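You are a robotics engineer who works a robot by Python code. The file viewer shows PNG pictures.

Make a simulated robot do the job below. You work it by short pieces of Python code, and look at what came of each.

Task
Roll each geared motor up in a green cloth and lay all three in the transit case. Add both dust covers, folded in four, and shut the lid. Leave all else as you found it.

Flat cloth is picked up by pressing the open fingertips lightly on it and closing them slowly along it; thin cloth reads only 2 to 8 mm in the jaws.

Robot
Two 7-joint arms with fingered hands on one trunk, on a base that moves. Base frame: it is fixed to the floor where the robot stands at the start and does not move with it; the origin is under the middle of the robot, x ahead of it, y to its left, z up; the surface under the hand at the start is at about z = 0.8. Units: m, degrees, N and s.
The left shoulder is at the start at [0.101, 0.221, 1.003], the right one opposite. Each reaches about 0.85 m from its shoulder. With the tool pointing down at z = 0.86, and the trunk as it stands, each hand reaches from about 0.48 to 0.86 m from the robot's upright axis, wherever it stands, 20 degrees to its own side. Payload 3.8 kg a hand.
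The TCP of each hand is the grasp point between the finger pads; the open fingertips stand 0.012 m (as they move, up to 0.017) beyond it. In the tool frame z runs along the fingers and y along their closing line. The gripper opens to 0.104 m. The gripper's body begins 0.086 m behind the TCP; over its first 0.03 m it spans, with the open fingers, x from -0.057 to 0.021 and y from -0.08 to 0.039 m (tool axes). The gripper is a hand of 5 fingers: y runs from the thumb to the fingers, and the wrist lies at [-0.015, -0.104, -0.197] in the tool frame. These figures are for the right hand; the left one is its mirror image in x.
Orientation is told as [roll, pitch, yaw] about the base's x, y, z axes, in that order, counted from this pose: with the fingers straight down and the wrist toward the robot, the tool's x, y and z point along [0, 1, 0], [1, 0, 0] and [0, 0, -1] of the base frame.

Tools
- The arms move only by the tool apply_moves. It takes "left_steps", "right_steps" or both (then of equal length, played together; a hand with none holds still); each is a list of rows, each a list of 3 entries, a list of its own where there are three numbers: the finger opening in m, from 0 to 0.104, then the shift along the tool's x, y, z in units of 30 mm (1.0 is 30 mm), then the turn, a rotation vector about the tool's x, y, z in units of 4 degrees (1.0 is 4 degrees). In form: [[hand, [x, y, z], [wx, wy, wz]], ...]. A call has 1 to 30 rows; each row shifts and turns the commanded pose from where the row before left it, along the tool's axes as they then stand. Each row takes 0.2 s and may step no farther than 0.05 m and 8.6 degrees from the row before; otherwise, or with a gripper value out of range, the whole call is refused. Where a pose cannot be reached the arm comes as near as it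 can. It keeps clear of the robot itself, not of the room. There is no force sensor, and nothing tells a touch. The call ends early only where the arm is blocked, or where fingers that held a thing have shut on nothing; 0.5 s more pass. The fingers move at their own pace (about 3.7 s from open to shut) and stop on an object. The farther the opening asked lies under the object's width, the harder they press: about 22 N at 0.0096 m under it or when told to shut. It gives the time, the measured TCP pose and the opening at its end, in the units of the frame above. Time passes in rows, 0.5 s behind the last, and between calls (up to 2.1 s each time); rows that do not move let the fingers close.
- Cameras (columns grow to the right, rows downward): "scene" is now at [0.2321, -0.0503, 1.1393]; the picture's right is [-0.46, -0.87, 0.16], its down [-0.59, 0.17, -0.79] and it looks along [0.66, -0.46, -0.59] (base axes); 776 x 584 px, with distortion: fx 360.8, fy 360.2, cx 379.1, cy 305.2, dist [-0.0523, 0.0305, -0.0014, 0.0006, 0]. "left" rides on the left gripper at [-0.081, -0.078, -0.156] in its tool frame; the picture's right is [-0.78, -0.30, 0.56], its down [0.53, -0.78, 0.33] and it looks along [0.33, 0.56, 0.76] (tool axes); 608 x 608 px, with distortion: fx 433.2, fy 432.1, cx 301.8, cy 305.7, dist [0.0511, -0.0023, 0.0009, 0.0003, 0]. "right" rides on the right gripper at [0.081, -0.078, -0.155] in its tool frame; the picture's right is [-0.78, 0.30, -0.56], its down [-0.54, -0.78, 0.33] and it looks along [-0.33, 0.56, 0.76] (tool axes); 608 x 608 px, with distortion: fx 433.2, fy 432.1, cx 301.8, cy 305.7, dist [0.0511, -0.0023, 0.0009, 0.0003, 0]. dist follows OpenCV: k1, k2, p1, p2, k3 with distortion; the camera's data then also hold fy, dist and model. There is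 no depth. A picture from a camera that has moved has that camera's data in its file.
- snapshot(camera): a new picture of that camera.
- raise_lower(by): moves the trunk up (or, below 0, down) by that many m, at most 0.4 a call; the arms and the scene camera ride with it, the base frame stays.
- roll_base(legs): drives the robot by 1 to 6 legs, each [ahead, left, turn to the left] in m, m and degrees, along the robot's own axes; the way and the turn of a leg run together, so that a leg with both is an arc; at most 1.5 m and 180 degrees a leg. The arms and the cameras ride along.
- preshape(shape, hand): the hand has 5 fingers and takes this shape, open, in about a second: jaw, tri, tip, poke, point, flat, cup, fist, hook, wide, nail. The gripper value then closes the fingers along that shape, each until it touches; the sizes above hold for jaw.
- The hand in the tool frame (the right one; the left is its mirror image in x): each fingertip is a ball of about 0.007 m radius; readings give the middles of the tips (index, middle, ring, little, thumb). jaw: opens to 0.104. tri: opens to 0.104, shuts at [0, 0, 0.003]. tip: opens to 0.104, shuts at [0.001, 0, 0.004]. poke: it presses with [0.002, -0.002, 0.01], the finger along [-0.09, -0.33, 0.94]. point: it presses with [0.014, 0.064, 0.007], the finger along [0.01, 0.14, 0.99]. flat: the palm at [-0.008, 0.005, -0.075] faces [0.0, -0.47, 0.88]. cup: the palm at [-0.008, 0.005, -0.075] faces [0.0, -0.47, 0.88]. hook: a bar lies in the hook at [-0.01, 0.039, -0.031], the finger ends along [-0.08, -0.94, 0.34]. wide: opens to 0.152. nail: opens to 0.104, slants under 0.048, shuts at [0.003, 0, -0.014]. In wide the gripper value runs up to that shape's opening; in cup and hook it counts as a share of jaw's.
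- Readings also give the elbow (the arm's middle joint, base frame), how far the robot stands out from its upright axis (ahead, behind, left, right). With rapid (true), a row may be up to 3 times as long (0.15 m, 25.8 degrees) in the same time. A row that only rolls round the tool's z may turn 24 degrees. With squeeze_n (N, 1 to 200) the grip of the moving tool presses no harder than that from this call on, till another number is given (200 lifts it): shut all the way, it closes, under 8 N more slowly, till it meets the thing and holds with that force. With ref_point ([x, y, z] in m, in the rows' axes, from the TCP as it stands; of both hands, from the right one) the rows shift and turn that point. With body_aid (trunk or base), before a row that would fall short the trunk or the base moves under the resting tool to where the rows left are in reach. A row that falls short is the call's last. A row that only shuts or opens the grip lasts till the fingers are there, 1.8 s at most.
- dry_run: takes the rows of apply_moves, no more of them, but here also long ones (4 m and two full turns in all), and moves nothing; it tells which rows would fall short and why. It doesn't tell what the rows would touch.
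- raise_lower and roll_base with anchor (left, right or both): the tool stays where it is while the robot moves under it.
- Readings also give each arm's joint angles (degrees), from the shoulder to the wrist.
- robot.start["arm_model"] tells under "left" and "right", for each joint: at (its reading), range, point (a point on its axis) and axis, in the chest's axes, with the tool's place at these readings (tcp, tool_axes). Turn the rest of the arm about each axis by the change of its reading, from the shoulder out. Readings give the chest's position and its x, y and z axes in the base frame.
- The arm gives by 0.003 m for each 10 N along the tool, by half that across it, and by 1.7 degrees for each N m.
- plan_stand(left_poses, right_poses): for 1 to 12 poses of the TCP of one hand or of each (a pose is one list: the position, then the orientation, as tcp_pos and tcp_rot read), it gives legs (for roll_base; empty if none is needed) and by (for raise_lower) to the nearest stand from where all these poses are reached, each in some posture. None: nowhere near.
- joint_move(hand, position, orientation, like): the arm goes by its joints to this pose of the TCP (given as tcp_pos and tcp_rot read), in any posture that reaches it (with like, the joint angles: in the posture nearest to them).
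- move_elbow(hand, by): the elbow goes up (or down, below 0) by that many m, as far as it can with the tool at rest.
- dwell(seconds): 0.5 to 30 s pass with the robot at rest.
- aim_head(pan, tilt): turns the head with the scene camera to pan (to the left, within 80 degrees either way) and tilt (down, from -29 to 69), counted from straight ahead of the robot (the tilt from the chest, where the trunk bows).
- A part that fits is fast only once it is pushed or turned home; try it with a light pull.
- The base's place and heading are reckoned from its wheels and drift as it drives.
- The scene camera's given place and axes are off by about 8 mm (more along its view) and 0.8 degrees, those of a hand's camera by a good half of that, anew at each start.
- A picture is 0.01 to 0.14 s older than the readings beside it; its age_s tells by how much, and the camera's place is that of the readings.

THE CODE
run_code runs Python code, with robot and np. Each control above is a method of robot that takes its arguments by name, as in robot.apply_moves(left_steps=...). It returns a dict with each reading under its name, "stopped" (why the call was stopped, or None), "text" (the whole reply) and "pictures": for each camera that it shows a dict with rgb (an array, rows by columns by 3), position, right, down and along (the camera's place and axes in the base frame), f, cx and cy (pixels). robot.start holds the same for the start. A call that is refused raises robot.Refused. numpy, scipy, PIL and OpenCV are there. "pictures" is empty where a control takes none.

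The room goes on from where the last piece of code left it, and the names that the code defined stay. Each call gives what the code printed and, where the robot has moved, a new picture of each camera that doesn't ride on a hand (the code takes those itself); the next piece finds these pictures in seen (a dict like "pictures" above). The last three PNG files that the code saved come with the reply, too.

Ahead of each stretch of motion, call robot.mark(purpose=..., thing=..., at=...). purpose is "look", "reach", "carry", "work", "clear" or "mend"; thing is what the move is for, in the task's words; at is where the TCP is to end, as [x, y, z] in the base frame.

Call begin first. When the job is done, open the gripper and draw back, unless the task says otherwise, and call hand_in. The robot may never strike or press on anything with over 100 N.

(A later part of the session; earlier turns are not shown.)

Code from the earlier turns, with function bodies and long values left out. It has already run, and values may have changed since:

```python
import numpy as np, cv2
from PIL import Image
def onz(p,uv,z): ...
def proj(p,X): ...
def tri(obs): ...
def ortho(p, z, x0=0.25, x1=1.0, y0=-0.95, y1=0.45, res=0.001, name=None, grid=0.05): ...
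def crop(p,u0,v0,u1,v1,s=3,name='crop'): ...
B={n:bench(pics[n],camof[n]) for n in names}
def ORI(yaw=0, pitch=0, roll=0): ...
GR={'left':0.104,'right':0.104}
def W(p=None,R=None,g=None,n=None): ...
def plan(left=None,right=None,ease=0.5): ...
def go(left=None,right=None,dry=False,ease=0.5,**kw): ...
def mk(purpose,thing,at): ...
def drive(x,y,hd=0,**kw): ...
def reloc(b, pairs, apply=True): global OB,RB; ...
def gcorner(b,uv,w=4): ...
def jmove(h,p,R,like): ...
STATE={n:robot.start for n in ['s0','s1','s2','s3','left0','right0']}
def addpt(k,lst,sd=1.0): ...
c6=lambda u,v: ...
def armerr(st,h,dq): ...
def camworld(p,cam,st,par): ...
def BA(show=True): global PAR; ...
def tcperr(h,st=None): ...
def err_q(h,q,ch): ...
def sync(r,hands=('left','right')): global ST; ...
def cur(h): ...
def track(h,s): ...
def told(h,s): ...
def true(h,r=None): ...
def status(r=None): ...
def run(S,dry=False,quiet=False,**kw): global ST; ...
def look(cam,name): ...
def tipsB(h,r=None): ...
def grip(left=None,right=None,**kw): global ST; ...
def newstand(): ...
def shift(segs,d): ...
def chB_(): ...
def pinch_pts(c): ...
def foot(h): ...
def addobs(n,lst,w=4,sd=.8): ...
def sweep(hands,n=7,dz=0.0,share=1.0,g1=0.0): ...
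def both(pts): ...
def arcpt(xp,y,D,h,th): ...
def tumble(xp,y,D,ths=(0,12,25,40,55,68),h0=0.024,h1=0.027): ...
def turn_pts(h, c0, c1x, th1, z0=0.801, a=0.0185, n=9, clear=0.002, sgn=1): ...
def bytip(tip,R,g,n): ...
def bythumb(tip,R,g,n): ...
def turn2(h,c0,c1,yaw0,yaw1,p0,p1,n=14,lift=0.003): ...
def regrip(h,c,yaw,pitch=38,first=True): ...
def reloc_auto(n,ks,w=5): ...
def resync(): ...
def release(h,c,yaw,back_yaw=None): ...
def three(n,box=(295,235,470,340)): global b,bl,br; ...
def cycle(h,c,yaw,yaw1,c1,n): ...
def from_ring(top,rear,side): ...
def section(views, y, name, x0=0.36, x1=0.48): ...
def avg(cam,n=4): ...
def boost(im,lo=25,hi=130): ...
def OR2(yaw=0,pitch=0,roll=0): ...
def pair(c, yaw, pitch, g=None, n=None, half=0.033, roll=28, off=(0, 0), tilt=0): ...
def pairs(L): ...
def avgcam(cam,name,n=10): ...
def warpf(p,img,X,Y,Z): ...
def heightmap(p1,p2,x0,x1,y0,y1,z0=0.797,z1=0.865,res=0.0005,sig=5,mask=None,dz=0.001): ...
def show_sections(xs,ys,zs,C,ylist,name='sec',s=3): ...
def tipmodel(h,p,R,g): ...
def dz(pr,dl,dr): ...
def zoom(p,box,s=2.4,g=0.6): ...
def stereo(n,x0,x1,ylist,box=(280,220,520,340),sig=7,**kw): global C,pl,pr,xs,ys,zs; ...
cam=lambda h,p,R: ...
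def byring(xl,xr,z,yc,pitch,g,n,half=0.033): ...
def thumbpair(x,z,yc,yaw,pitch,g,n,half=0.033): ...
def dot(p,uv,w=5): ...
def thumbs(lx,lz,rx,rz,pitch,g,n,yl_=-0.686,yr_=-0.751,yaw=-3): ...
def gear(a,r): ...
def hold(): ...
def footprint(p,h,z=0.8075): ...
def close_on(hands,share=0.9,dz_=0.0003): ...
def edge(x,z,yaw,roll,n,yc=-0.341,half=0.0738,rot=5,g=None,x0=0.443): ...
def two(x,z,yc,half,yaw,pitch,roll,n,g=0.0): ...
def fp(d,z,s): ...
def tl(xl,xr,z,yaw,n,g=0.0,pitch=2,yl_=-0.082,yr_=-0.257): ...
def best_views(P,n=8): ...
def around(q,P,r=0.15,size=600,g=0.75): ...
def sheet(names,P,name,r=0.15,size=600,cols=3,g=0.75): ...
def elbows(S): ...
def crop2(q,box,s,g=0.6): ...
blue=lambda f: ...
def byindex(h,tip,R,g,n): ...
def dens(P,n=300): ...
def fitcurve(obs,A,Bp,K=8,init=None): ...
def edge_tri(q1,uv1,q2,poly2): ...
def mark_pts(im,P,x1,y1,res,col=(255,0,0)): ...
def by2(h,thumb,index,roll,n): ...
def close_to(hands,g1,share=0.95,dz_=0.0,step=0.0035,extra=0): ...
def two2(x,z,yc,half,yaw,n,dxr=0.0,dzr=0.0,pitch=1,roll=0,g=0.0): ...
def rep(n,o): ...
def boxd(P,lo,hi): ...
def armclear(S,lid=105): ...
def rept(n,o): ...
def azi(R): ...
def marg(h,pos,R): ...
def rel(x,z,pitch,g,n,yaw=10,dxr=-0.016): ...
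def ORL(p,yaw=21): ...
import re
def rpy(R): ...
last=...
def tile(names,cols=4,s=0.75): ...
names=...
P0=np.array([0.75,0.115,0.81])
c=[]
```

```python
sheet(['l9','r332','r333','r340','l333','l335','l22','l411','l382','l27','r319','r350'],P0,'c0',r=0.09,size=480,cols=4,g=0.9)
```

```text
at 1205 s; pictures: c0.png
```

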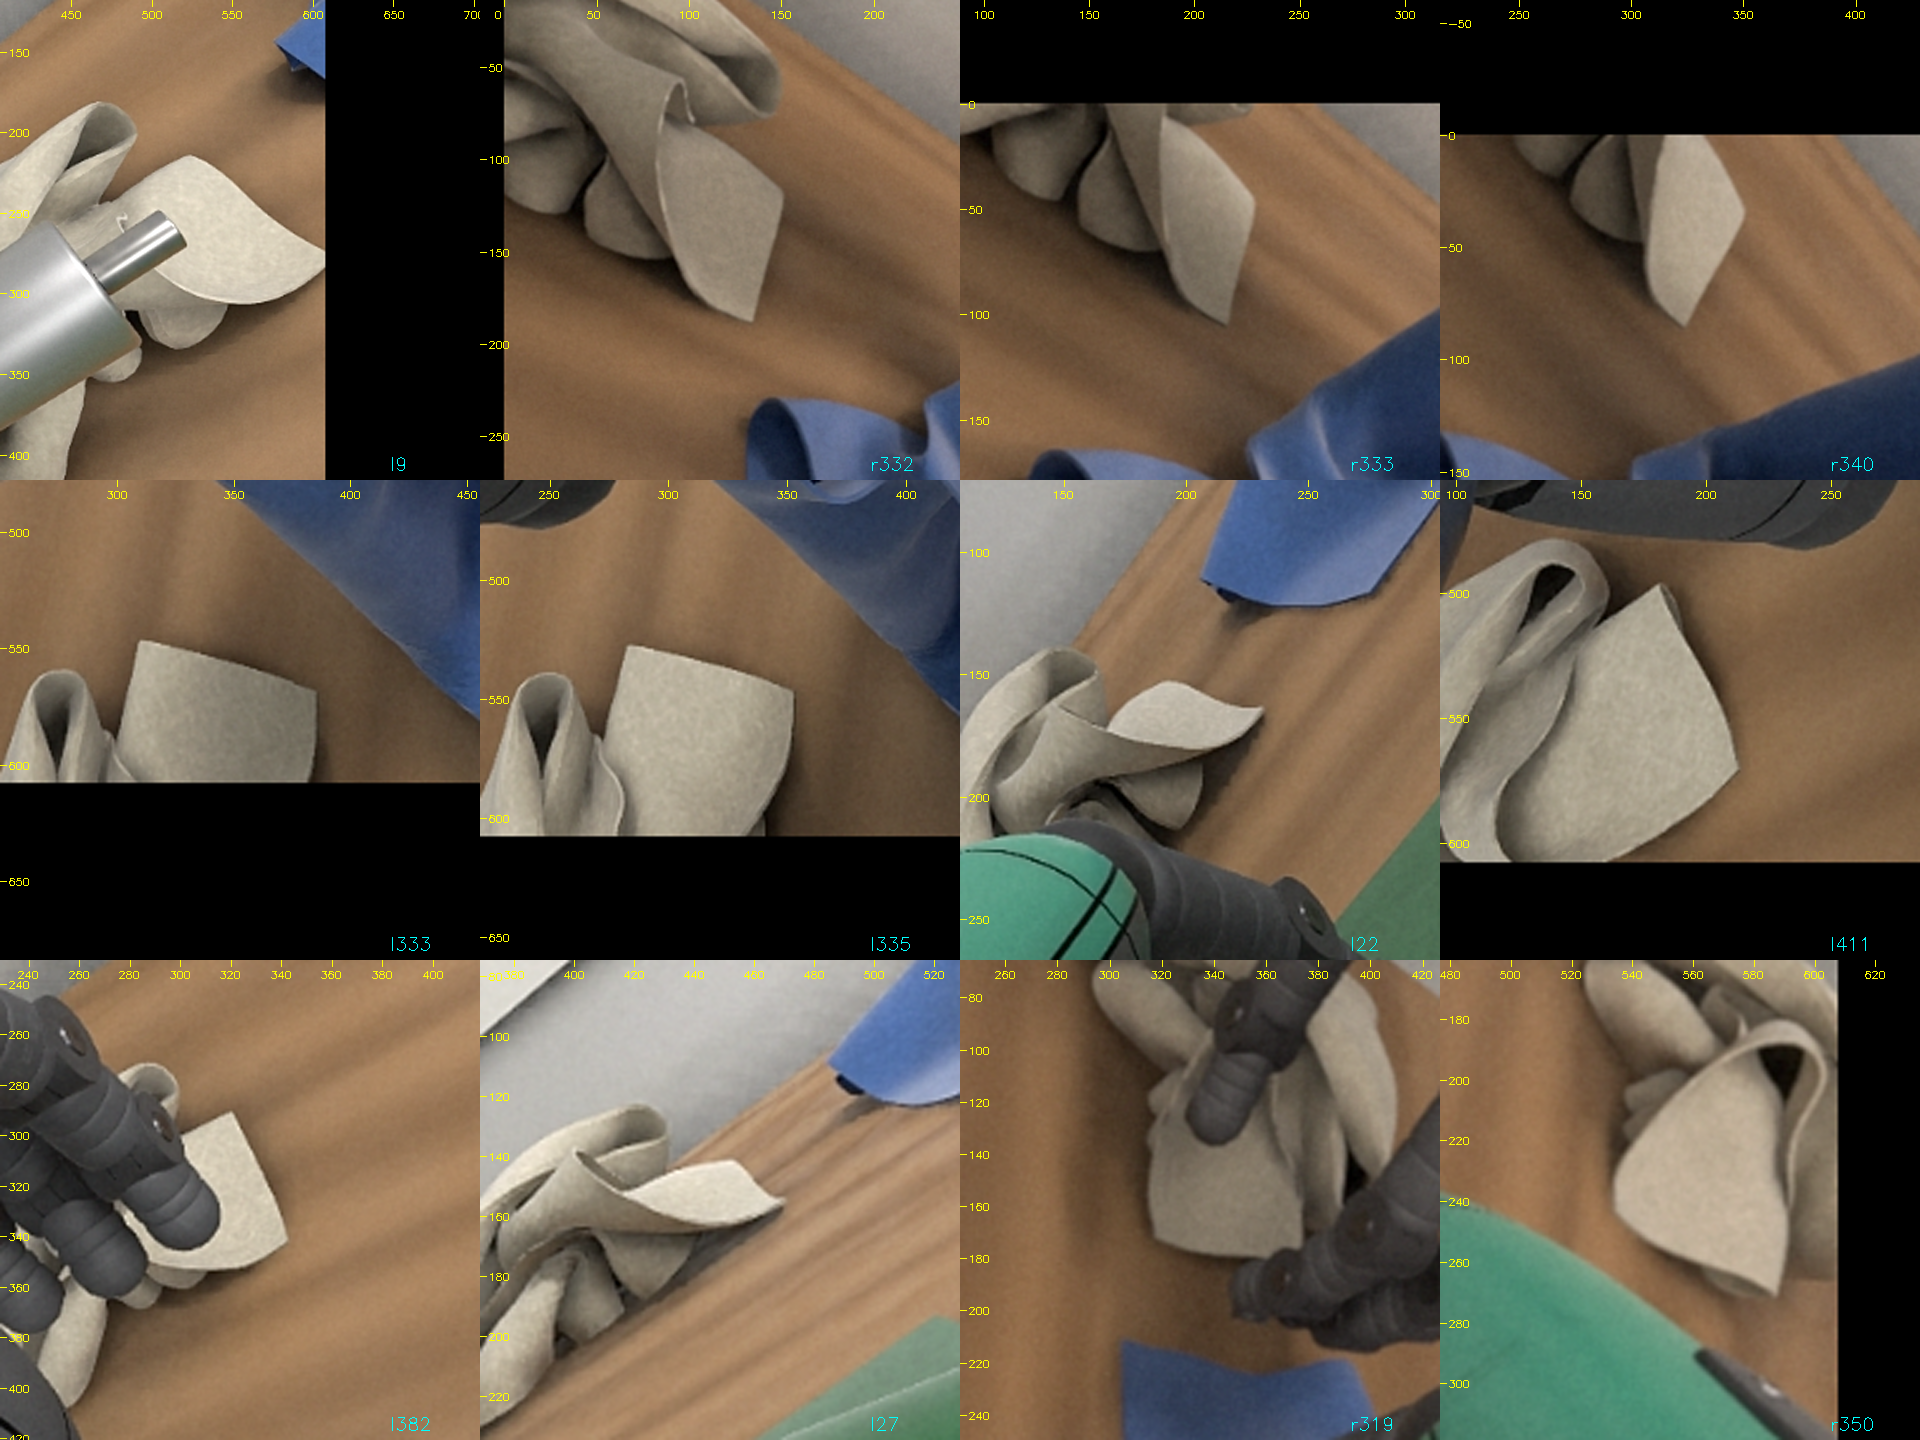

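```python
K1o=[('r332',(134,187.3)),('l335',(352.5,546.8)),('l411',(212.8,570)),('l382',(342.2,341.4)),('r350',(534.3,242)),('r333',(215.4,104.5)),('l27',(470,156)),('l22',(231.6,164.3))]
print(tri([(B[k],np.array(u)) for k,u in K1o]))
print(tri([(B[k],np.array(u)) for k,u in K1o[:3]+K1o[5:6]]))
Fo=[('r332',(150.8,118)),('l335',(282.9,527.4)),('l411',(182,496)),('l382',(320.4,290.7)),('r350',(587.5,271.4)),('r333',(228.7,48))]
print(tri([(B[k],np.array(u)) for k,u in Fo]))
# left edge of flap: polyline in l411 and r350, points from l27/l22/r332
def t2(x,y,x0,u0,y0,v0,s): return (u0+(x-x0)/s,v0+(y-y0)/s)
poly411=[t2(x,y,1581,150,593,500,2.5) for x,y in [(1738,768),(1700,800),(1650,830),(1600,856),(1580,862)]]
poly350=[t2(x,y,1511,500,1019,180,3.03) for x,y in [(1615,1207),(1615,1175),(1630,1140),(1665,1100),(1700,1065),(1745,1040),(1780,1022)]]
for x,y in [(725,309),(700,290),(685,255),(668,215),(657,165),(663,115)]:
    uv=t2(x,y,504,0,67,50,1.85)
    try: print(edge_tri(B['r332'],uv,B['l411'],poly411),edge_tri(B['r332'],uv,B['r350'],poly350))
    except Exception as e: print(e)
```

```text
(array([0.7298, 0.1006, 0.803 ]), [array([-2.1, -2.1]), array([0.3, 0.9]), array([2.8, 0.7]), array([ 3.1, -1.1]), array([ 1.9, -1. ]), array([-0.7, -2.7]), array([-0.6, -0.2]), array([0.9, 0.7])])
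(array([0.7298, 0.1   , 0.8033]), [array([-1. , -1.9]), array([0.3, 0.1]), array([3.1, 0.5]), array([ 0.2, -2.5])])
(array([0.7883, 0.1047, 0.8159]), [array([-2.1, -3.2]), array([ 1.3, -0.6]), array([3. , 0.1]), array([ 3.7, -1.5]), array([ 0.1, -1.8]), array([-1.7, -5.9])])
(array([0.7319, 0.1072, 0.8003]), np.float64(0.0)) (array([0.7346, 0.1071, 0.7982]), np.float64(0.0))
(array([0.7292, 0.1157, 0.8048]), np.float64(0.1)) (array([0.7205, 0.116 , 0.8115]), np.float64(0.0))
(array([0.7264, 0.1228, 0.816 ]), np.float64(0.2)) (array([0.7186, 0.1229, 0.8218]), np.float64(0.1))
(array([0.7241, 0.1302, 0.8273]), np.float64(0.0)) (array([0.718 , 0.13  , 0.8315]), np.float64(0.0))
(array([0.7245, 0.1356, 0.8378]), np.float64(6.9)) (array([0.7204, 0.1361, 0.8419]), np.float64(0.2))
(array([0.7257, 0.135 , 0.8453]), np.float64(33.3)) (array([0.7224, 0.1385, 0.8541]), np.float64(0.8))
at 1205 s; pictures: none, as the robot has not moved
```

```python
ims=[ortho(B[k],0.804,0.69,0.83,0.07,0.21,0.0003,grid=0.02) for k in ['l9','r332','r333','l22','l382','left0','l411','r319']]
Image.fromarray(np.vstack([np.hstack(ims[:4]),np.hstack(ims[4:])])).save('c0.png')
for yaw in (-30,-20,-10,0):
    print(yaw,[[marg('left',[0.742,0.12,0.815],ORI(yaw,p_,r_)) for p_ in (10,20,30)] for r_ in (10,20,30)])
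```

```text
-30 [[43.0, 44.0, 40.0], [56.0, 55.0, 47.0], [1.0, 63.0, 57.0]]
-20 [[53.0, 56.0, 55.0], [62.0, 63.0, 56.0], [66.0, 69.0, 66.0]]
-10 [[59.0, 64.0, 64.0], [66.0, 1.0, 69.0], [70.0, 69.0, 70.0]]
0 [[63.0, 69.0, 71.0], [67.0, 70.0, 69.0], [68.0, 68.0, 67.0]]
at 1205 s; pictures: c0.png
```

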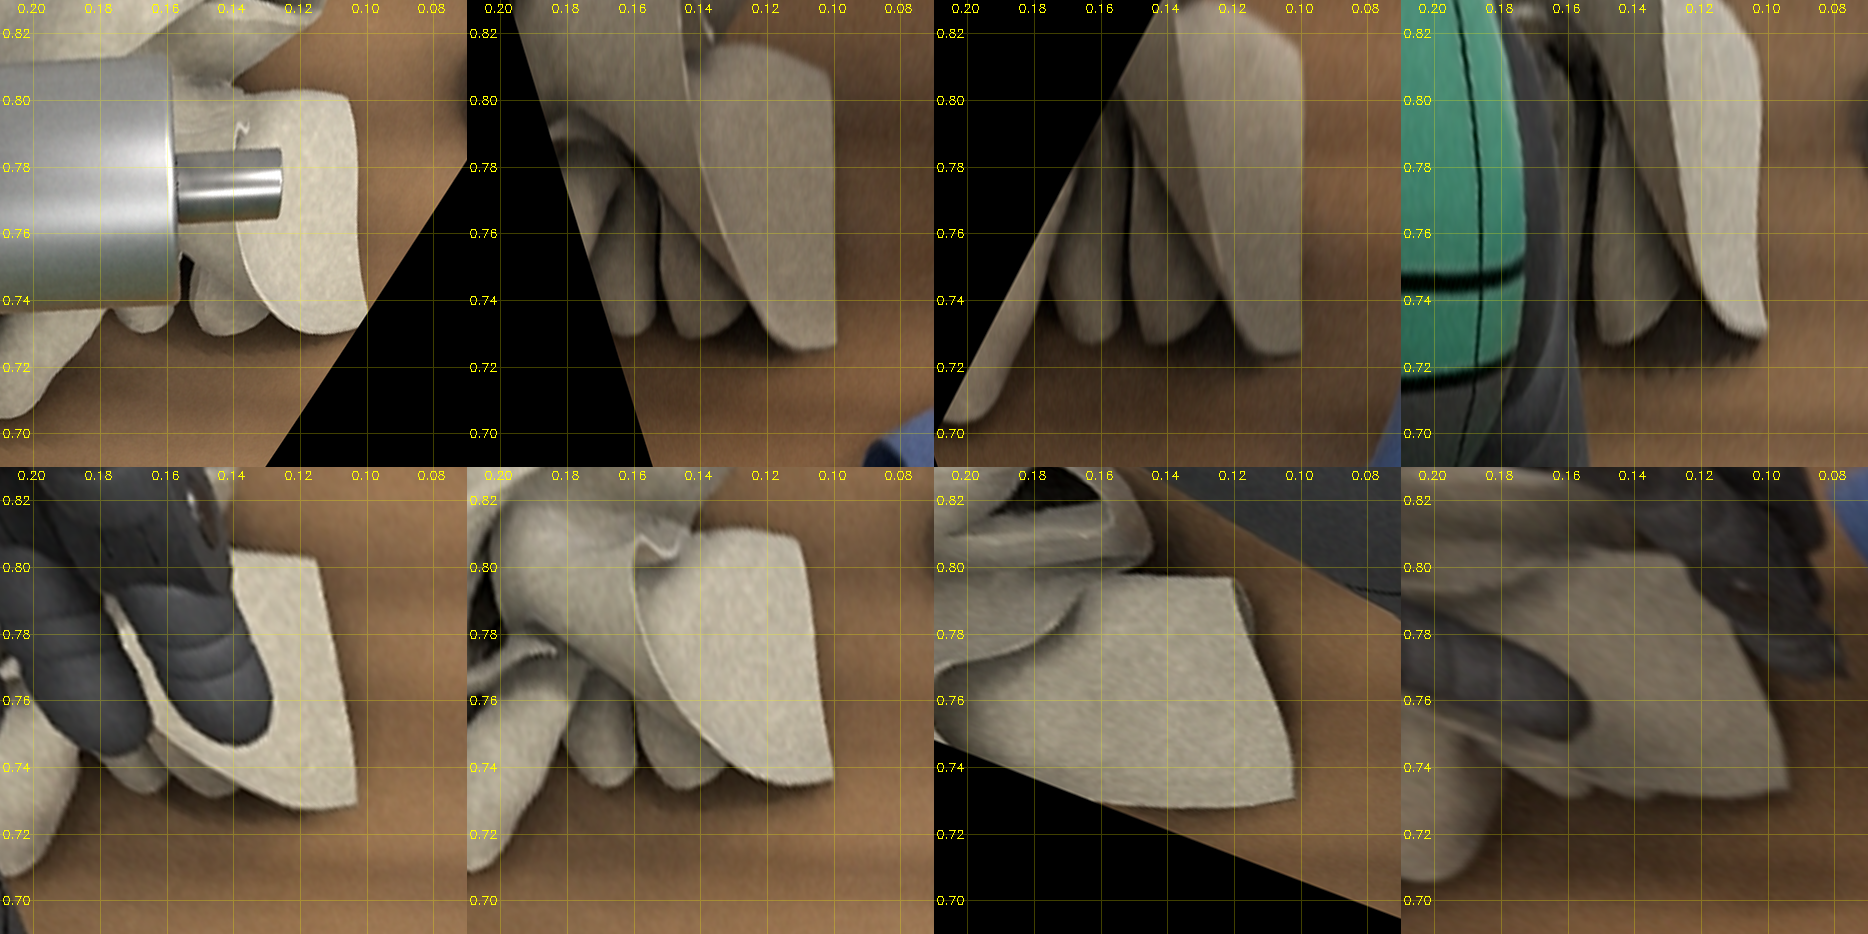

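```python
RK=ORI(-8,3,18)
S1=plan(right=[W([0.566,-0.928,0.87],ORL(-10,9),0.05,3),W([0.552,-0.90,0.96],ORI(8,-4,8),0.045,4)])
print(run(S1,dry=True)); armclear(S1)
mk('clear','blue dust cover',[0.552,-0.90,0.96])
run(S1)
br=look('right','r428'); b=look('scene','s428')
S2=plan(left=[W([0.60,0.02,0.925],ORI(-13,7,-2),0.04,6),W([0.67,0.05,0.90],ORI(-10,5,10),0.04,6),W([0.712,0.072,0.868],RK,0.04,5)],
        right=[W([0.54,-0.74,1.02],ORI(10,0,25),0.035,6),W([0.545,-0.55,1.03],ORI(14,0,47),0.028,6),W([0.55,-0.42,1.02],ORI(18,0,60),0.028,5)])
print(run(S2,dry=True)); armclear(S2); print(elbows(S2))
crop(b,280,120,600,380,4,'c0')
```

```text
7 rows: every row is in reach
True
right axis to case (np.float64(0.151), 0, 23) lid (np.float64(0.188), 0, 23) table (np.float64(0.256), 0, 23)
left B [0.5543 0.     0.9349] lag [ 0.  -0.3 -0.1] ang 0.1 w 0.0386 q [ 45  97 -48 116  99 -33   6] elb [0.13 0.17 1.18]
right B [ 0.5528 -0.9008  0.9616] lag [ 0.7 -0.7  1.5] ang 0.4 w 0.0439 q [ 118   90 -109   76  110  -64  -24] elb [ 0.16 -0.85  1.15]
t 1207.5 stopped None
17 rows: every row is in reach
True
left axis to case (np.float64(0.534), 0, 0) lid (np.float64(0.6), 16, 23) table (np.float64(0.255), 16, 23)
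right axis to case (np.float64(0.201), 16, 23) lid (np.float64(0.202), 16, 23) table (np.float64(0.306), 16, 23)
left elbow zmin 1.05 end [0.27 0.11 1.05] margin 28.0 j 3 qend [ 58.  58. -50.  83.  45. -55.  10.]
right elbow zmin 1.15 end [ 0.25 -0.83  1.15] margin 25.0 j 4 qend [ 100.   70. -101.  114.  139.  -27.   13.]
None
at 1208 s; pictures: scene, r428.png, s428.png, c0.png
```

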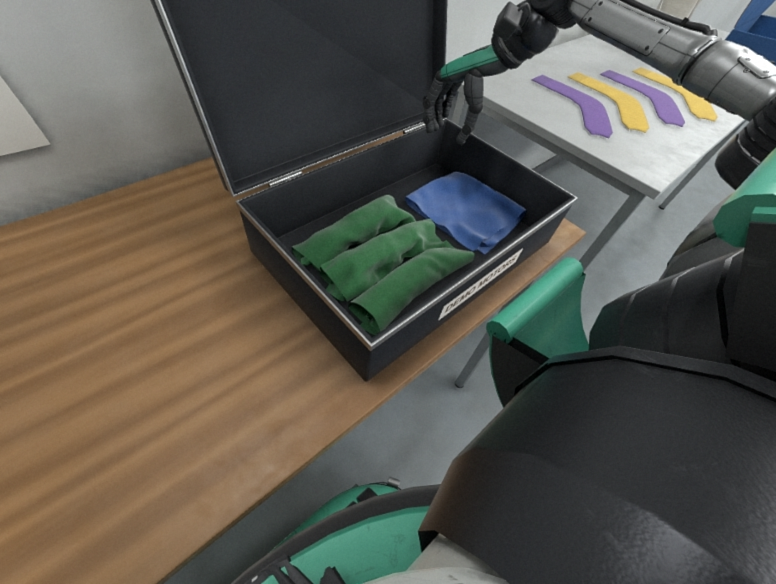

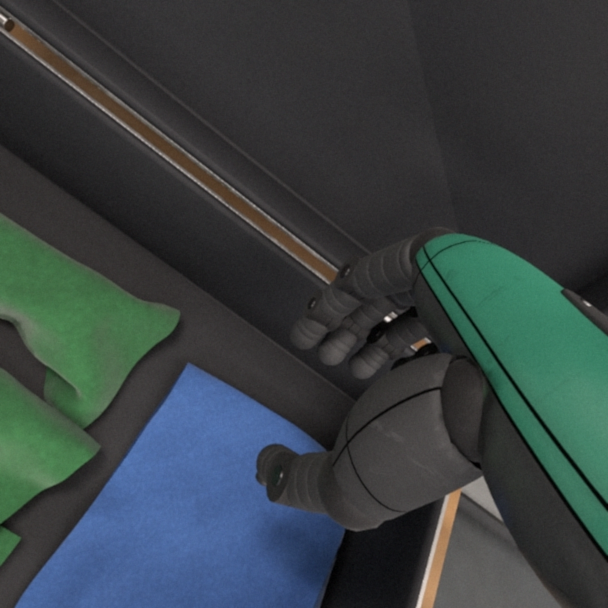

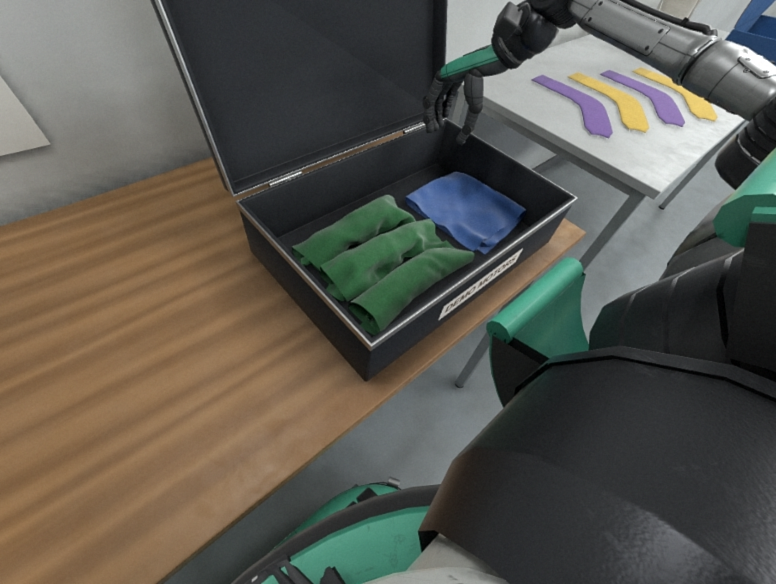

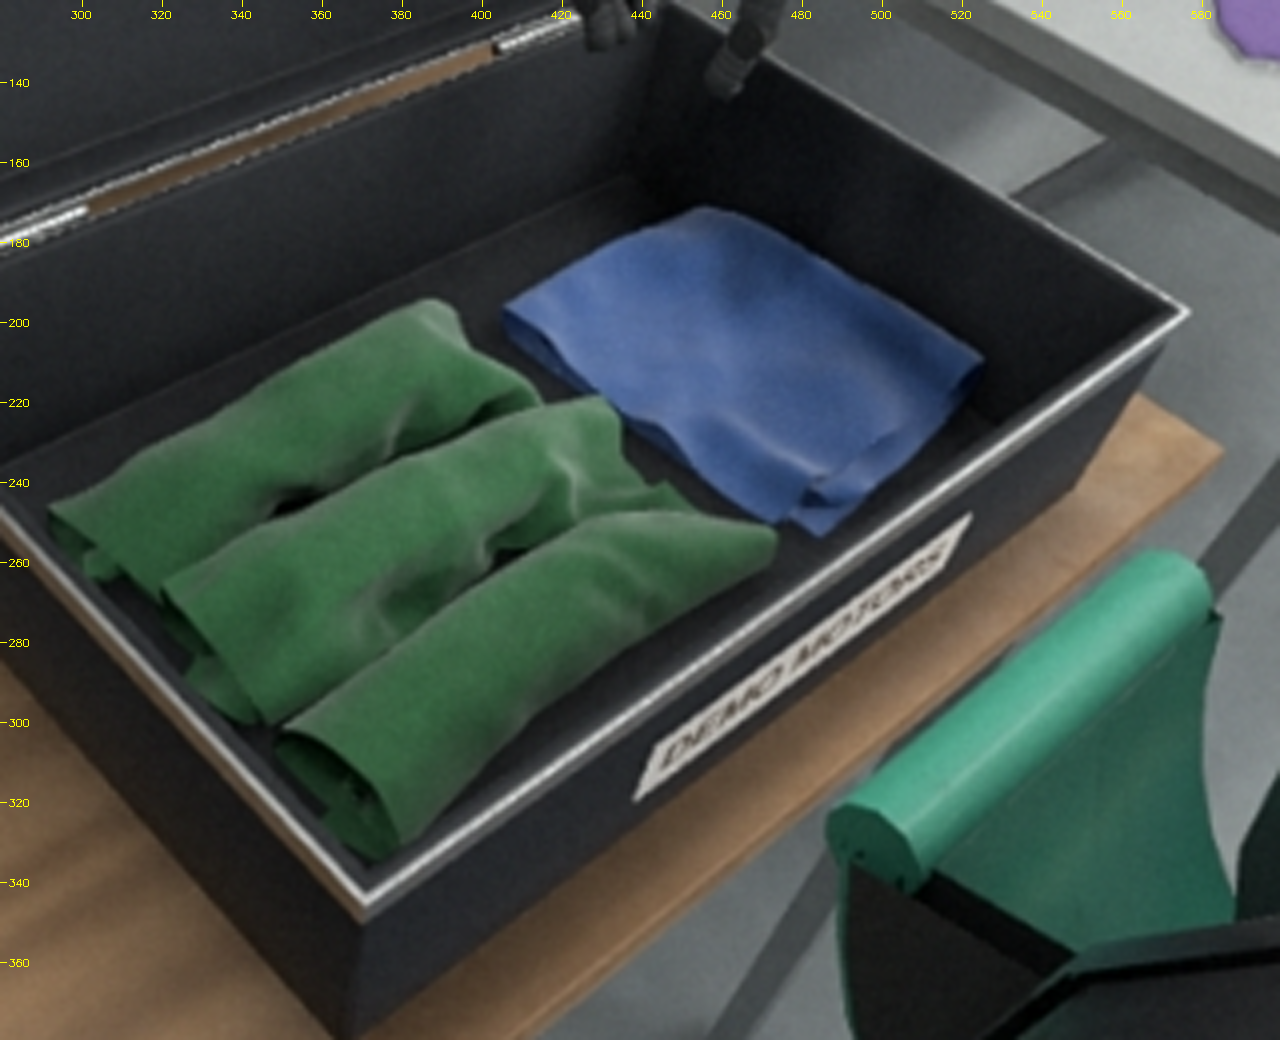

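```python
mk('reach','beige dust cover',[0.712,0.072,0.868])
r=robot.aim_head(pan=14,tilt=40); ST=r
b=look('scene','s429')
run(S2)
bl=look('left','l430'); br=look('right','r430'); b=look('scene','s430')
Image.fromarray(footprint(bl,'left',0.808)).resize((912,912)).save('c1.png')
sheet(['s429','l430','r430'],P0,'c0',r=0.12,size=600,cols=3,g=0.9)
K1=np.array([0.7298,0.1003,0.803]); print([proj(B[k],K1).round(1) for k in ['s429','l430','r430']])
```

```text
left B [0.7115 0.0714 0.8683] lag [-0.5 -0.7  0.3] ang 0.3 w 0.0386 q [ 59  59 -52  83  47 -54  10] elb [0.27 0.12 1.06]
right B [ 0.5493 -0.4198  1.0196] lag [-0.7  0.1 -0.2] ang 0.5 w 0.0287 q [ 109   69 -111  113  147  -26    6] elb [ 0.26 -0.83  1.17]
t 1213.1 stopped None
[array([258.1, 248.3]), array([357.3, 406.5]), array([186.2, 261.1])]
at 1213 s; pictures: scene, s430.png, c1.png, c0.png
```

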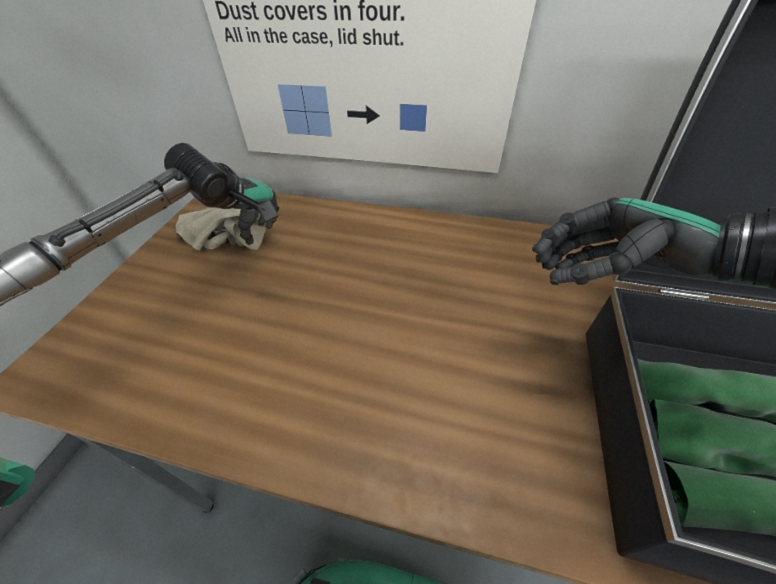

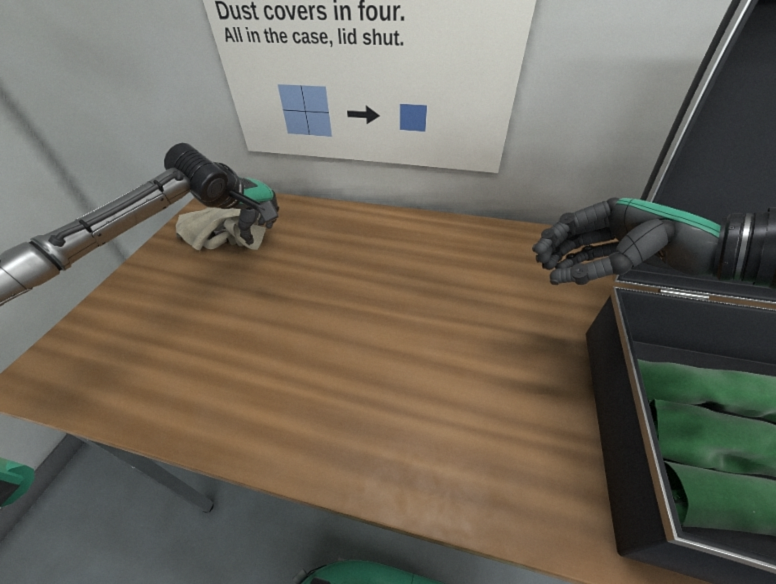

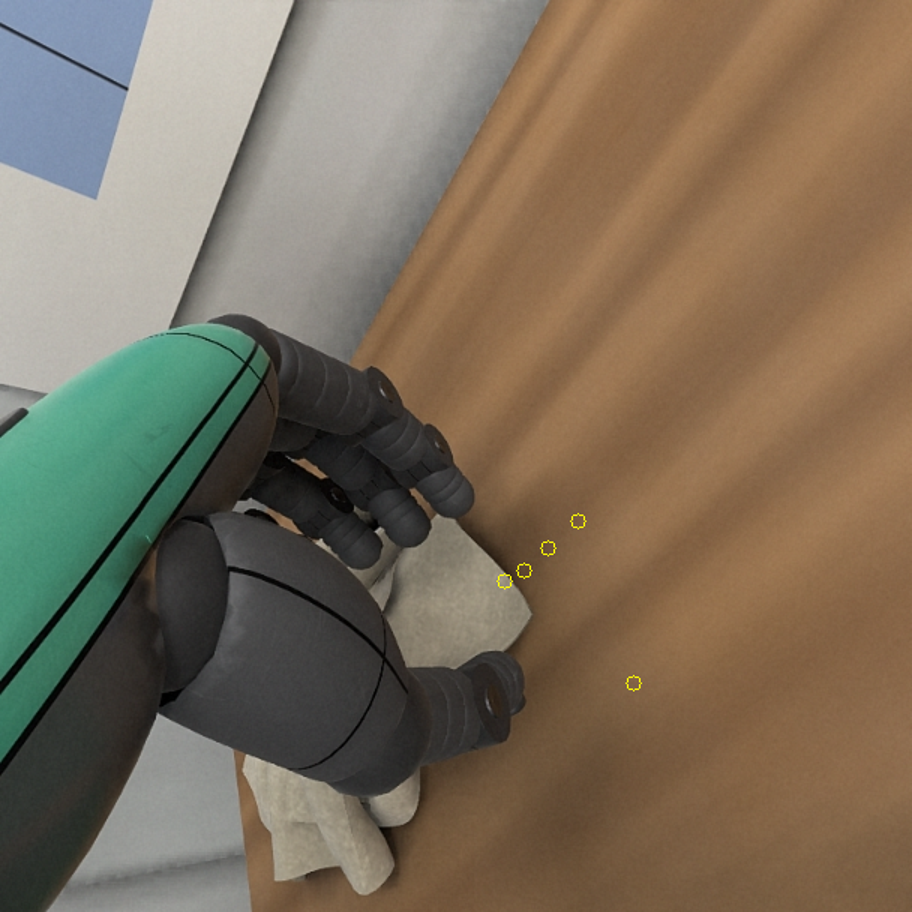

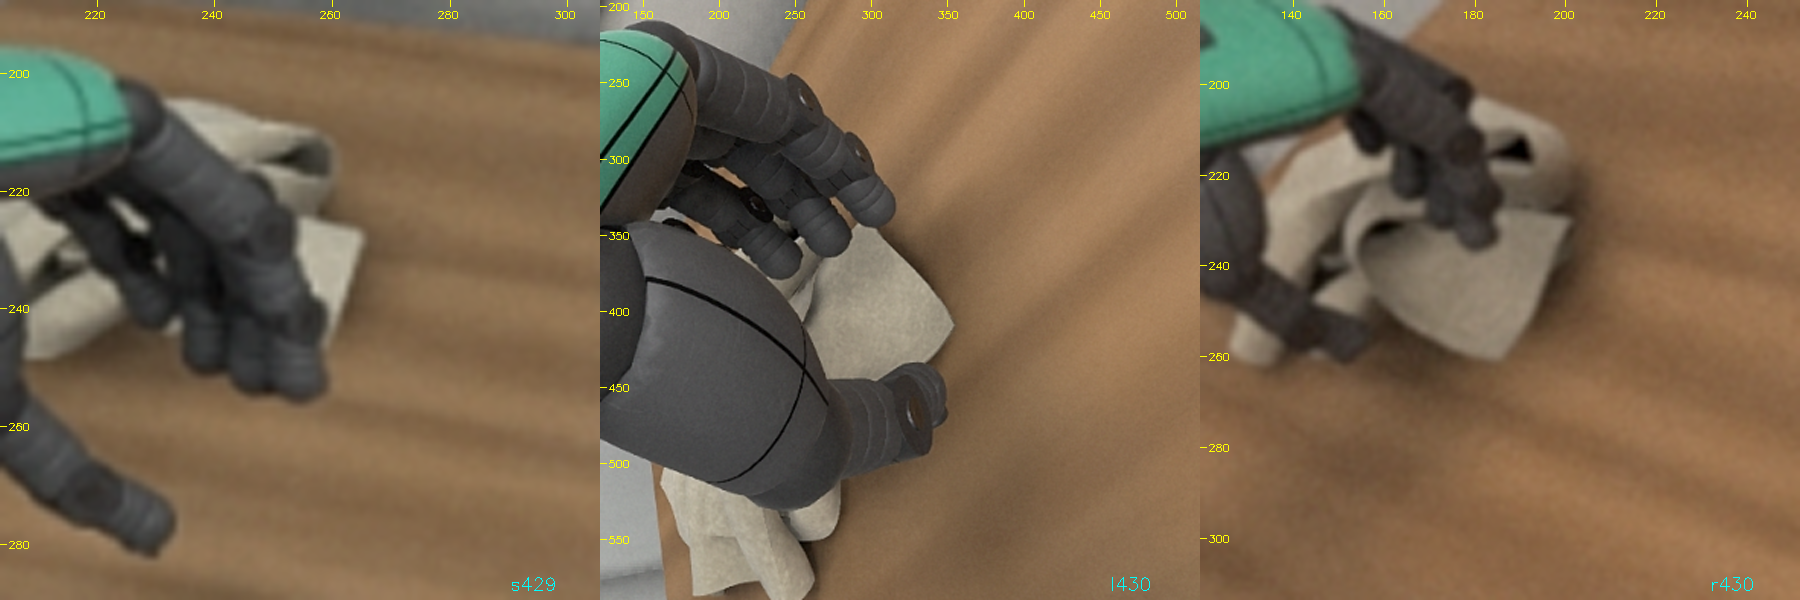

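```python
print(onz(B['l430'],np.array([354,409.3]),0.803), tri([(B['l430'],np.array([354,409.3])),(B['r430'],np.array([186.2,260.7]))]))
K1=np.ravel(onz(B['l430'],np.array([354,409.3]),0.803)); dK=K1-np.array([0.7298,0.1003,0.803])
wa=byindex('left',np.array([0.756,0.094,0.836])+dK,RK,0.04,4); wb=byindex('left',np.array([0.759,0.110,0.8165])+dK,RK,0.036,4)
for w in (wa,wb): print(w['p'].round(4),tipmodel('left',w['p'],w['R'],w['g']).round(3).tolist())
S=plan(left=[wa,wb]); print(run(S,dry=True))
```

```text
[0.73016193 0.10324293 0.803     ] (array([0.7318, 0.1051, 0.8007]), [array([-0.2, -0.2]), array([-0. ,  0.1])])
[0.7301 0.1056 0.8403] [[0.756, 0.097, 0.836], [0.759, 0.113, 0.841], [0.76, 0.128, 0.85], [0.763, 0.138, 0.866], [0.703, 0.111, 0.836]]
[0.7351 0.1213 0.8209] [[0.759, 0.113, 0.816], [0.762, 0.129, 0.822], [0.763, 0.144, 0.831], [0.766, 0.154, 0.847], [0.71, 0.126, 0.817]]
8 rows: every row is in reach
True
at 1213 s; pictures: scene
```

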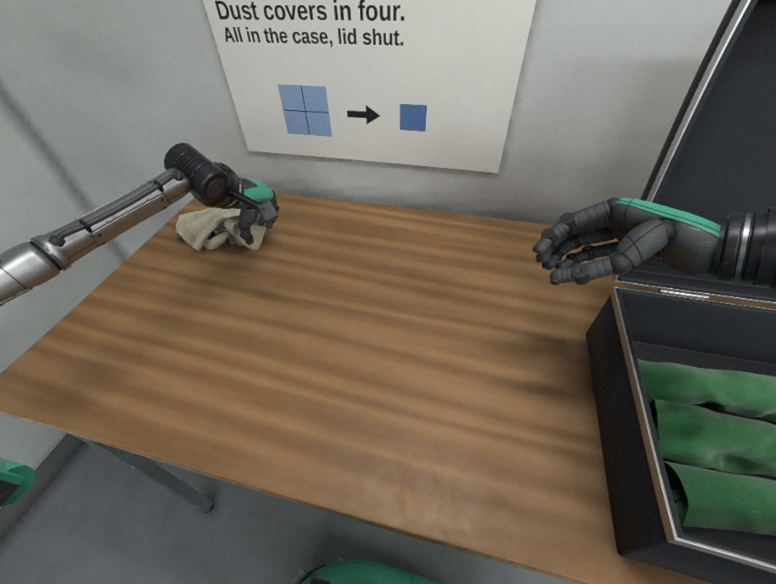

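```python
mk('reach','beige dust cover',wb['p'])
run(S)
bl=look('left','l431'); br=look('right','r431'); b=look('scene','s431')
print(tipsB('left').round(4))
Image.fromarray(footprint(bl,'left',0.808)).resize((912,912)).save('c1.png')
sheet(['s431','l431','r431'],P0,'c0',r=0.07,size=600,cols=3,g=0.9)
```

```text
left B [0.7359 0.1202 0.82  ] lag [ 0.7 -1.1 -0.9] ang 0.4 w 0.036 q [ 59  53 -52  65  52 -45  -2] elb [0.29 0.1  1.05]
right B [ 0.5497 -0.4198  1.0195] lag [-0.3  0.1 -0.3] ang 0.5 w 0.0287 q [ 109   69 -111  113  147  -26    6] elb [ 0.26 -0.83  1.17]
t 1215.1 stopped None
[[0.7596 0.1119 0.8156]
 [0.7625 0.128  0.8208]
 [0.7642 0.1419 0.8301]
 [0.7683 0.1521 0.8459]
 [0.7103 0.1246 0.8157]]
at 1215 s; pictures: scene, s431.png, c1.png, c0.png
```

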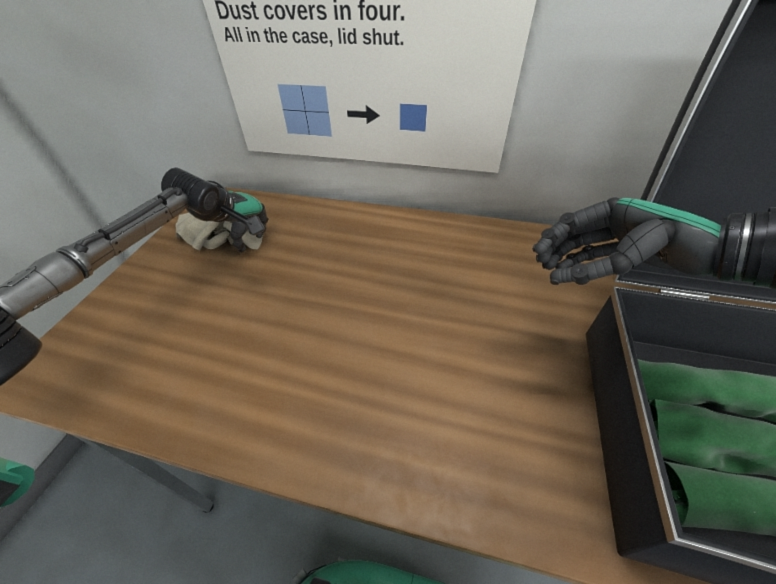

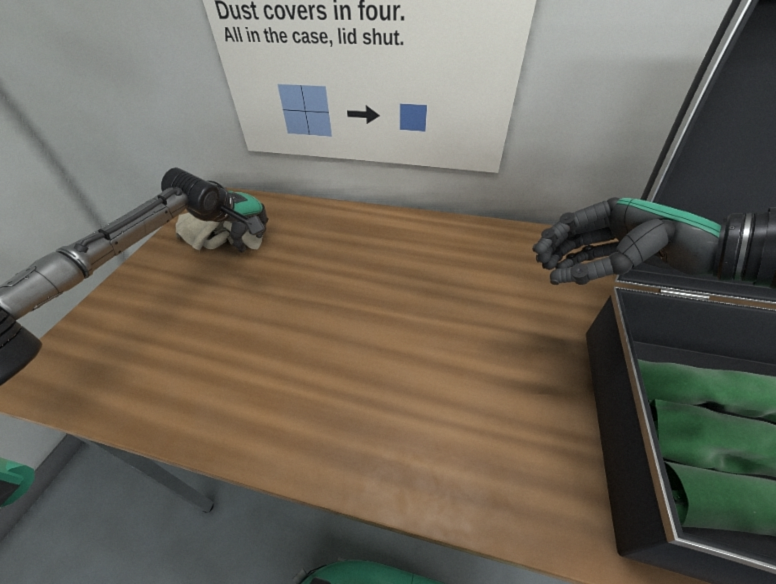

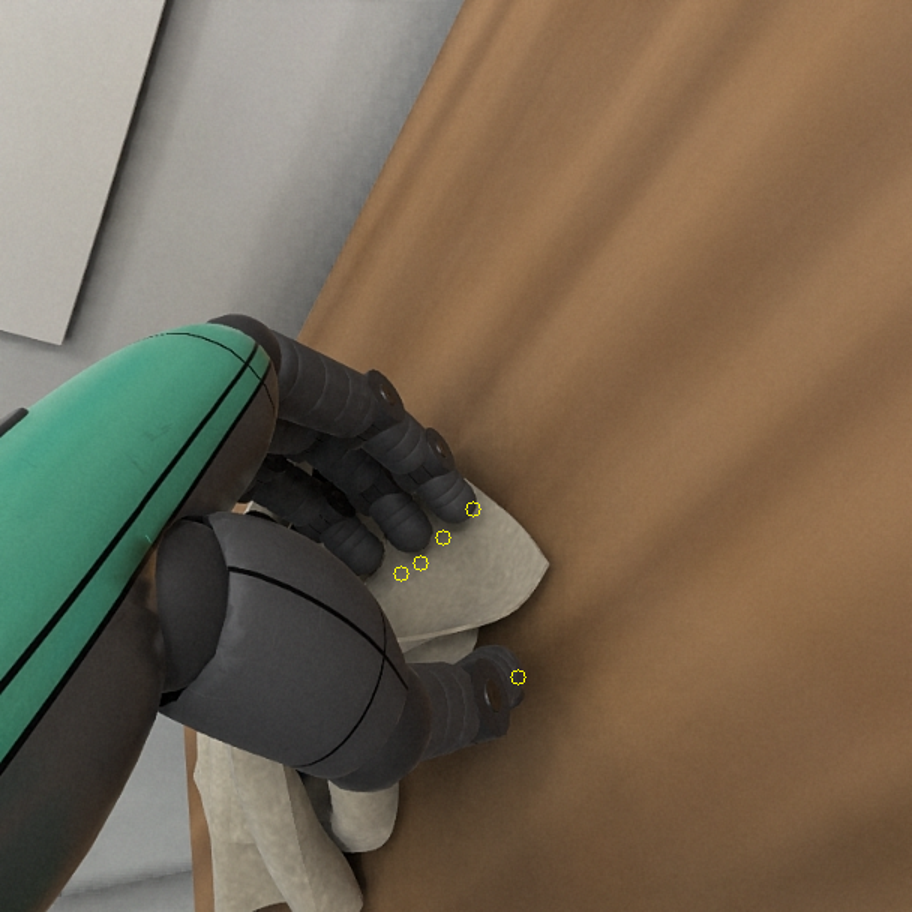

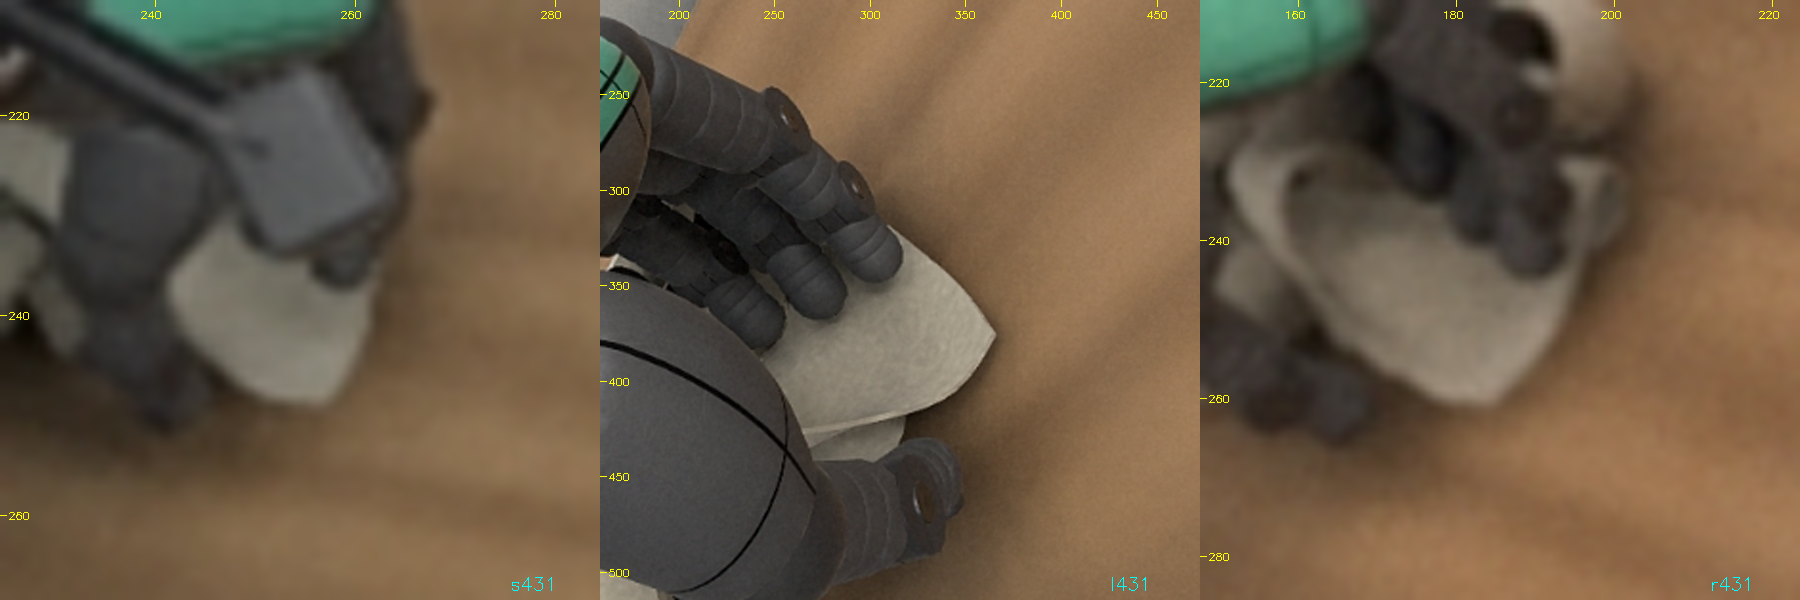

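```python
polyr=[(186,261),(178,260.3),(171.6,256.5),(165.3,249.5),(159,241.3),(158.4,233.7)]
for uv in [(365.3,376),(358,390),(349.6,402),(333.9,412.7),(310.4,419),(279,424.7)]:
    print(edge_tri(B['l431'],np.array(uv),B['r431'],polyr))
print([np.ravel(onz(B['l431'],np.array(u),0.804)).round(4) for u in [(365.3,376),(318,418),(316,434),(300,441),(311,320),(340,343)]])
for h in ('left',):
    for X in tipsB(h): print(proj(B['r431'],X).round(1),proj(B['l431'],X).round(1))
```

```text
(array([0.7146, 0.0874, 0.8255]), np.float64(0.0))
(array([0.73  , 0.1107, 0.8004]), np.float64(0.0))
(array([0.7316, 0.1202, 0.7968]), np.float64(0.0))
(array([0.7236, 0.1181, 0.812 ]), np.float64(0.0))
(array([0.7232, 0.1222, 0.8215]), np.float64(0.0))
(array([0.7259, 0.13  , 0.8307]), np.float64(0.2))
[array([0.7294, 0.1016, 0.804 ]), array([0.7334, 0.1344, 0.804 ]), array([0.7287, 0.1394, 0.804 ]), array([0.7327, 0.1503, 0.804 ]), array([0.7738, 0.1121, 0.804 ]), array([0.7505, 0.1042, 0.804 ])]
[189.  242.7] [302.9 336.8]
[182.9 238.2] [273.5 355.4]
[176.  232.6] [241.2 370.6]
[168.7 223.6] [198.5 375.4]
[165.7 262. ] [331.3 451.8]
at 1215 s; pictures: none, as the robot has not moved
```

```python
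wa=byindex('left',[0.7585,0.1145,0.8095],RK,0.035,3); wb=byindex('left',[0.758,0.1145,0.8083],RK,0.026,4)
for w in (wa,wb): print(w['p'].round(4),tipmodel('left',w['p'],w['R'],w['g']).round(4).tolist())
mk('reach','beige dust cover',wb['p'])
go(left=[wa,wb])
bl=look('left','l432'); br=look('right','r432'); b=look('scene','s432')
print(tipsB('left').round(4))
Image.fromarray(footprint(bl,'left',0.808)).resize((912,912)).save('c1.png')
sheet(['s432','l432','r432'],P0,'c0',r=0.07,size=600,cols=3,g=0.9)
```

```text
[0.7347 0.1228 0.8139] [[0.7585, 0.1145, 0.8095], [0.7608, 0.1305, 0.8148], [0.7626, 0.1453, 0.8238], [0.7654, 0.1556, 0.8399], [0.7101, 0.1276, 0.8098]]
[0.7387 0.1221 0.813 ] [[0.758, 0.1145, 0.8083], [0.7603, 0.1305, 0.8136], [0.7621, 0.1453, 0.8226], [0.7649, 0.1556, 0.8387], [0.7184, 0.1262, 0.8091]]
!! stopped in row 7 (left hand): the held thing left the tool; the commanded pose is now the measured one []
left B [0.7387 0.1212 0.8136] lag [-0.  -0.9  0.7] ang 0.4 w 0.0251 q [ 59  52 -52  63  51 -44  -3] elb [0.29 0.1  1.04]
right B [ 0.5493 -0.42    1.0196] lag [-0.7 -0.1 -0.2] ang 0.5 w 0.0287 q [ 109   69 -111  113  147  -26    6] elb [ 0.26 -0.83  1.17]
t 1217.5 stopped stopped in row 7 (left hand): the held thing left the tool; the commanded pose is now the measured one
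Traceback (most recent call last):
  File "code415", line 4, in <module>
    go(left=[wa,wb])
    ~~^^^^^^^^^^^^^^
  File "code15", line 68, in go
    def go(left=None,right=None,dry=False,ease=0.5,**kw): return run(plan(left,right,ease),dry=dry,**kw)
                                                                 ~~~^^^^^^^^^^^^^^^^^^^^^^^^^^^^^^^^^^^^
  File "code20", line 50, in run
    print('!!',r['stopped'],[l for l in r['text'].split('\n') if 'short' in l]); status(); sync(r,list(S)); raise RuntimeError('stopped')
                                                                                                            ^^^^^^^^^^^^^^^^^^^^^^^^^^^^^
RuntimeError: stopped
at 1218 s; pictures: scene
```

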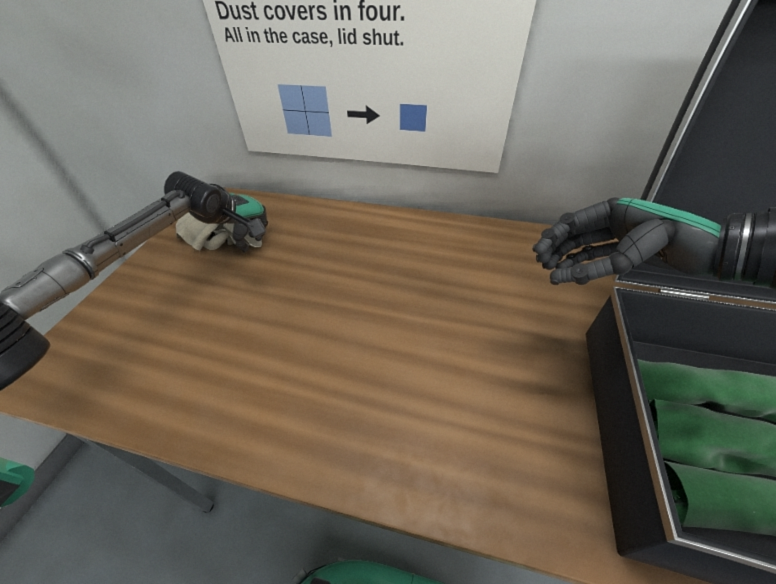

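```python
bl=look('left','l432'); br=look('right','r432'); b=look('scene','s432')
print(tipsB('left').round(4),cur('left')[0],GR)
Image.fromarray(footprint(bl,'left',0.808)).resize((912,912)).save('c1.png')
sheet(['s432','l432','r432'],P0,'c0',r=0.07,size=600,cols=3,g=0.9)
```

```text
[[0.7572 0.1139 0.8089]
 [0.7596 0.13   0.8142]
 [0.7628 0.1448 0.8235]
 [0.766  0.1551 0.8395]
 [0.7176 0.1259 0.8095]] [0.73867955 0.12120879 0.81359808] {'left': np.float64(0.026), 'right': np.float64(0.028)}
at 1218 s; pictures: s432.png, c1.png, c0.png
```

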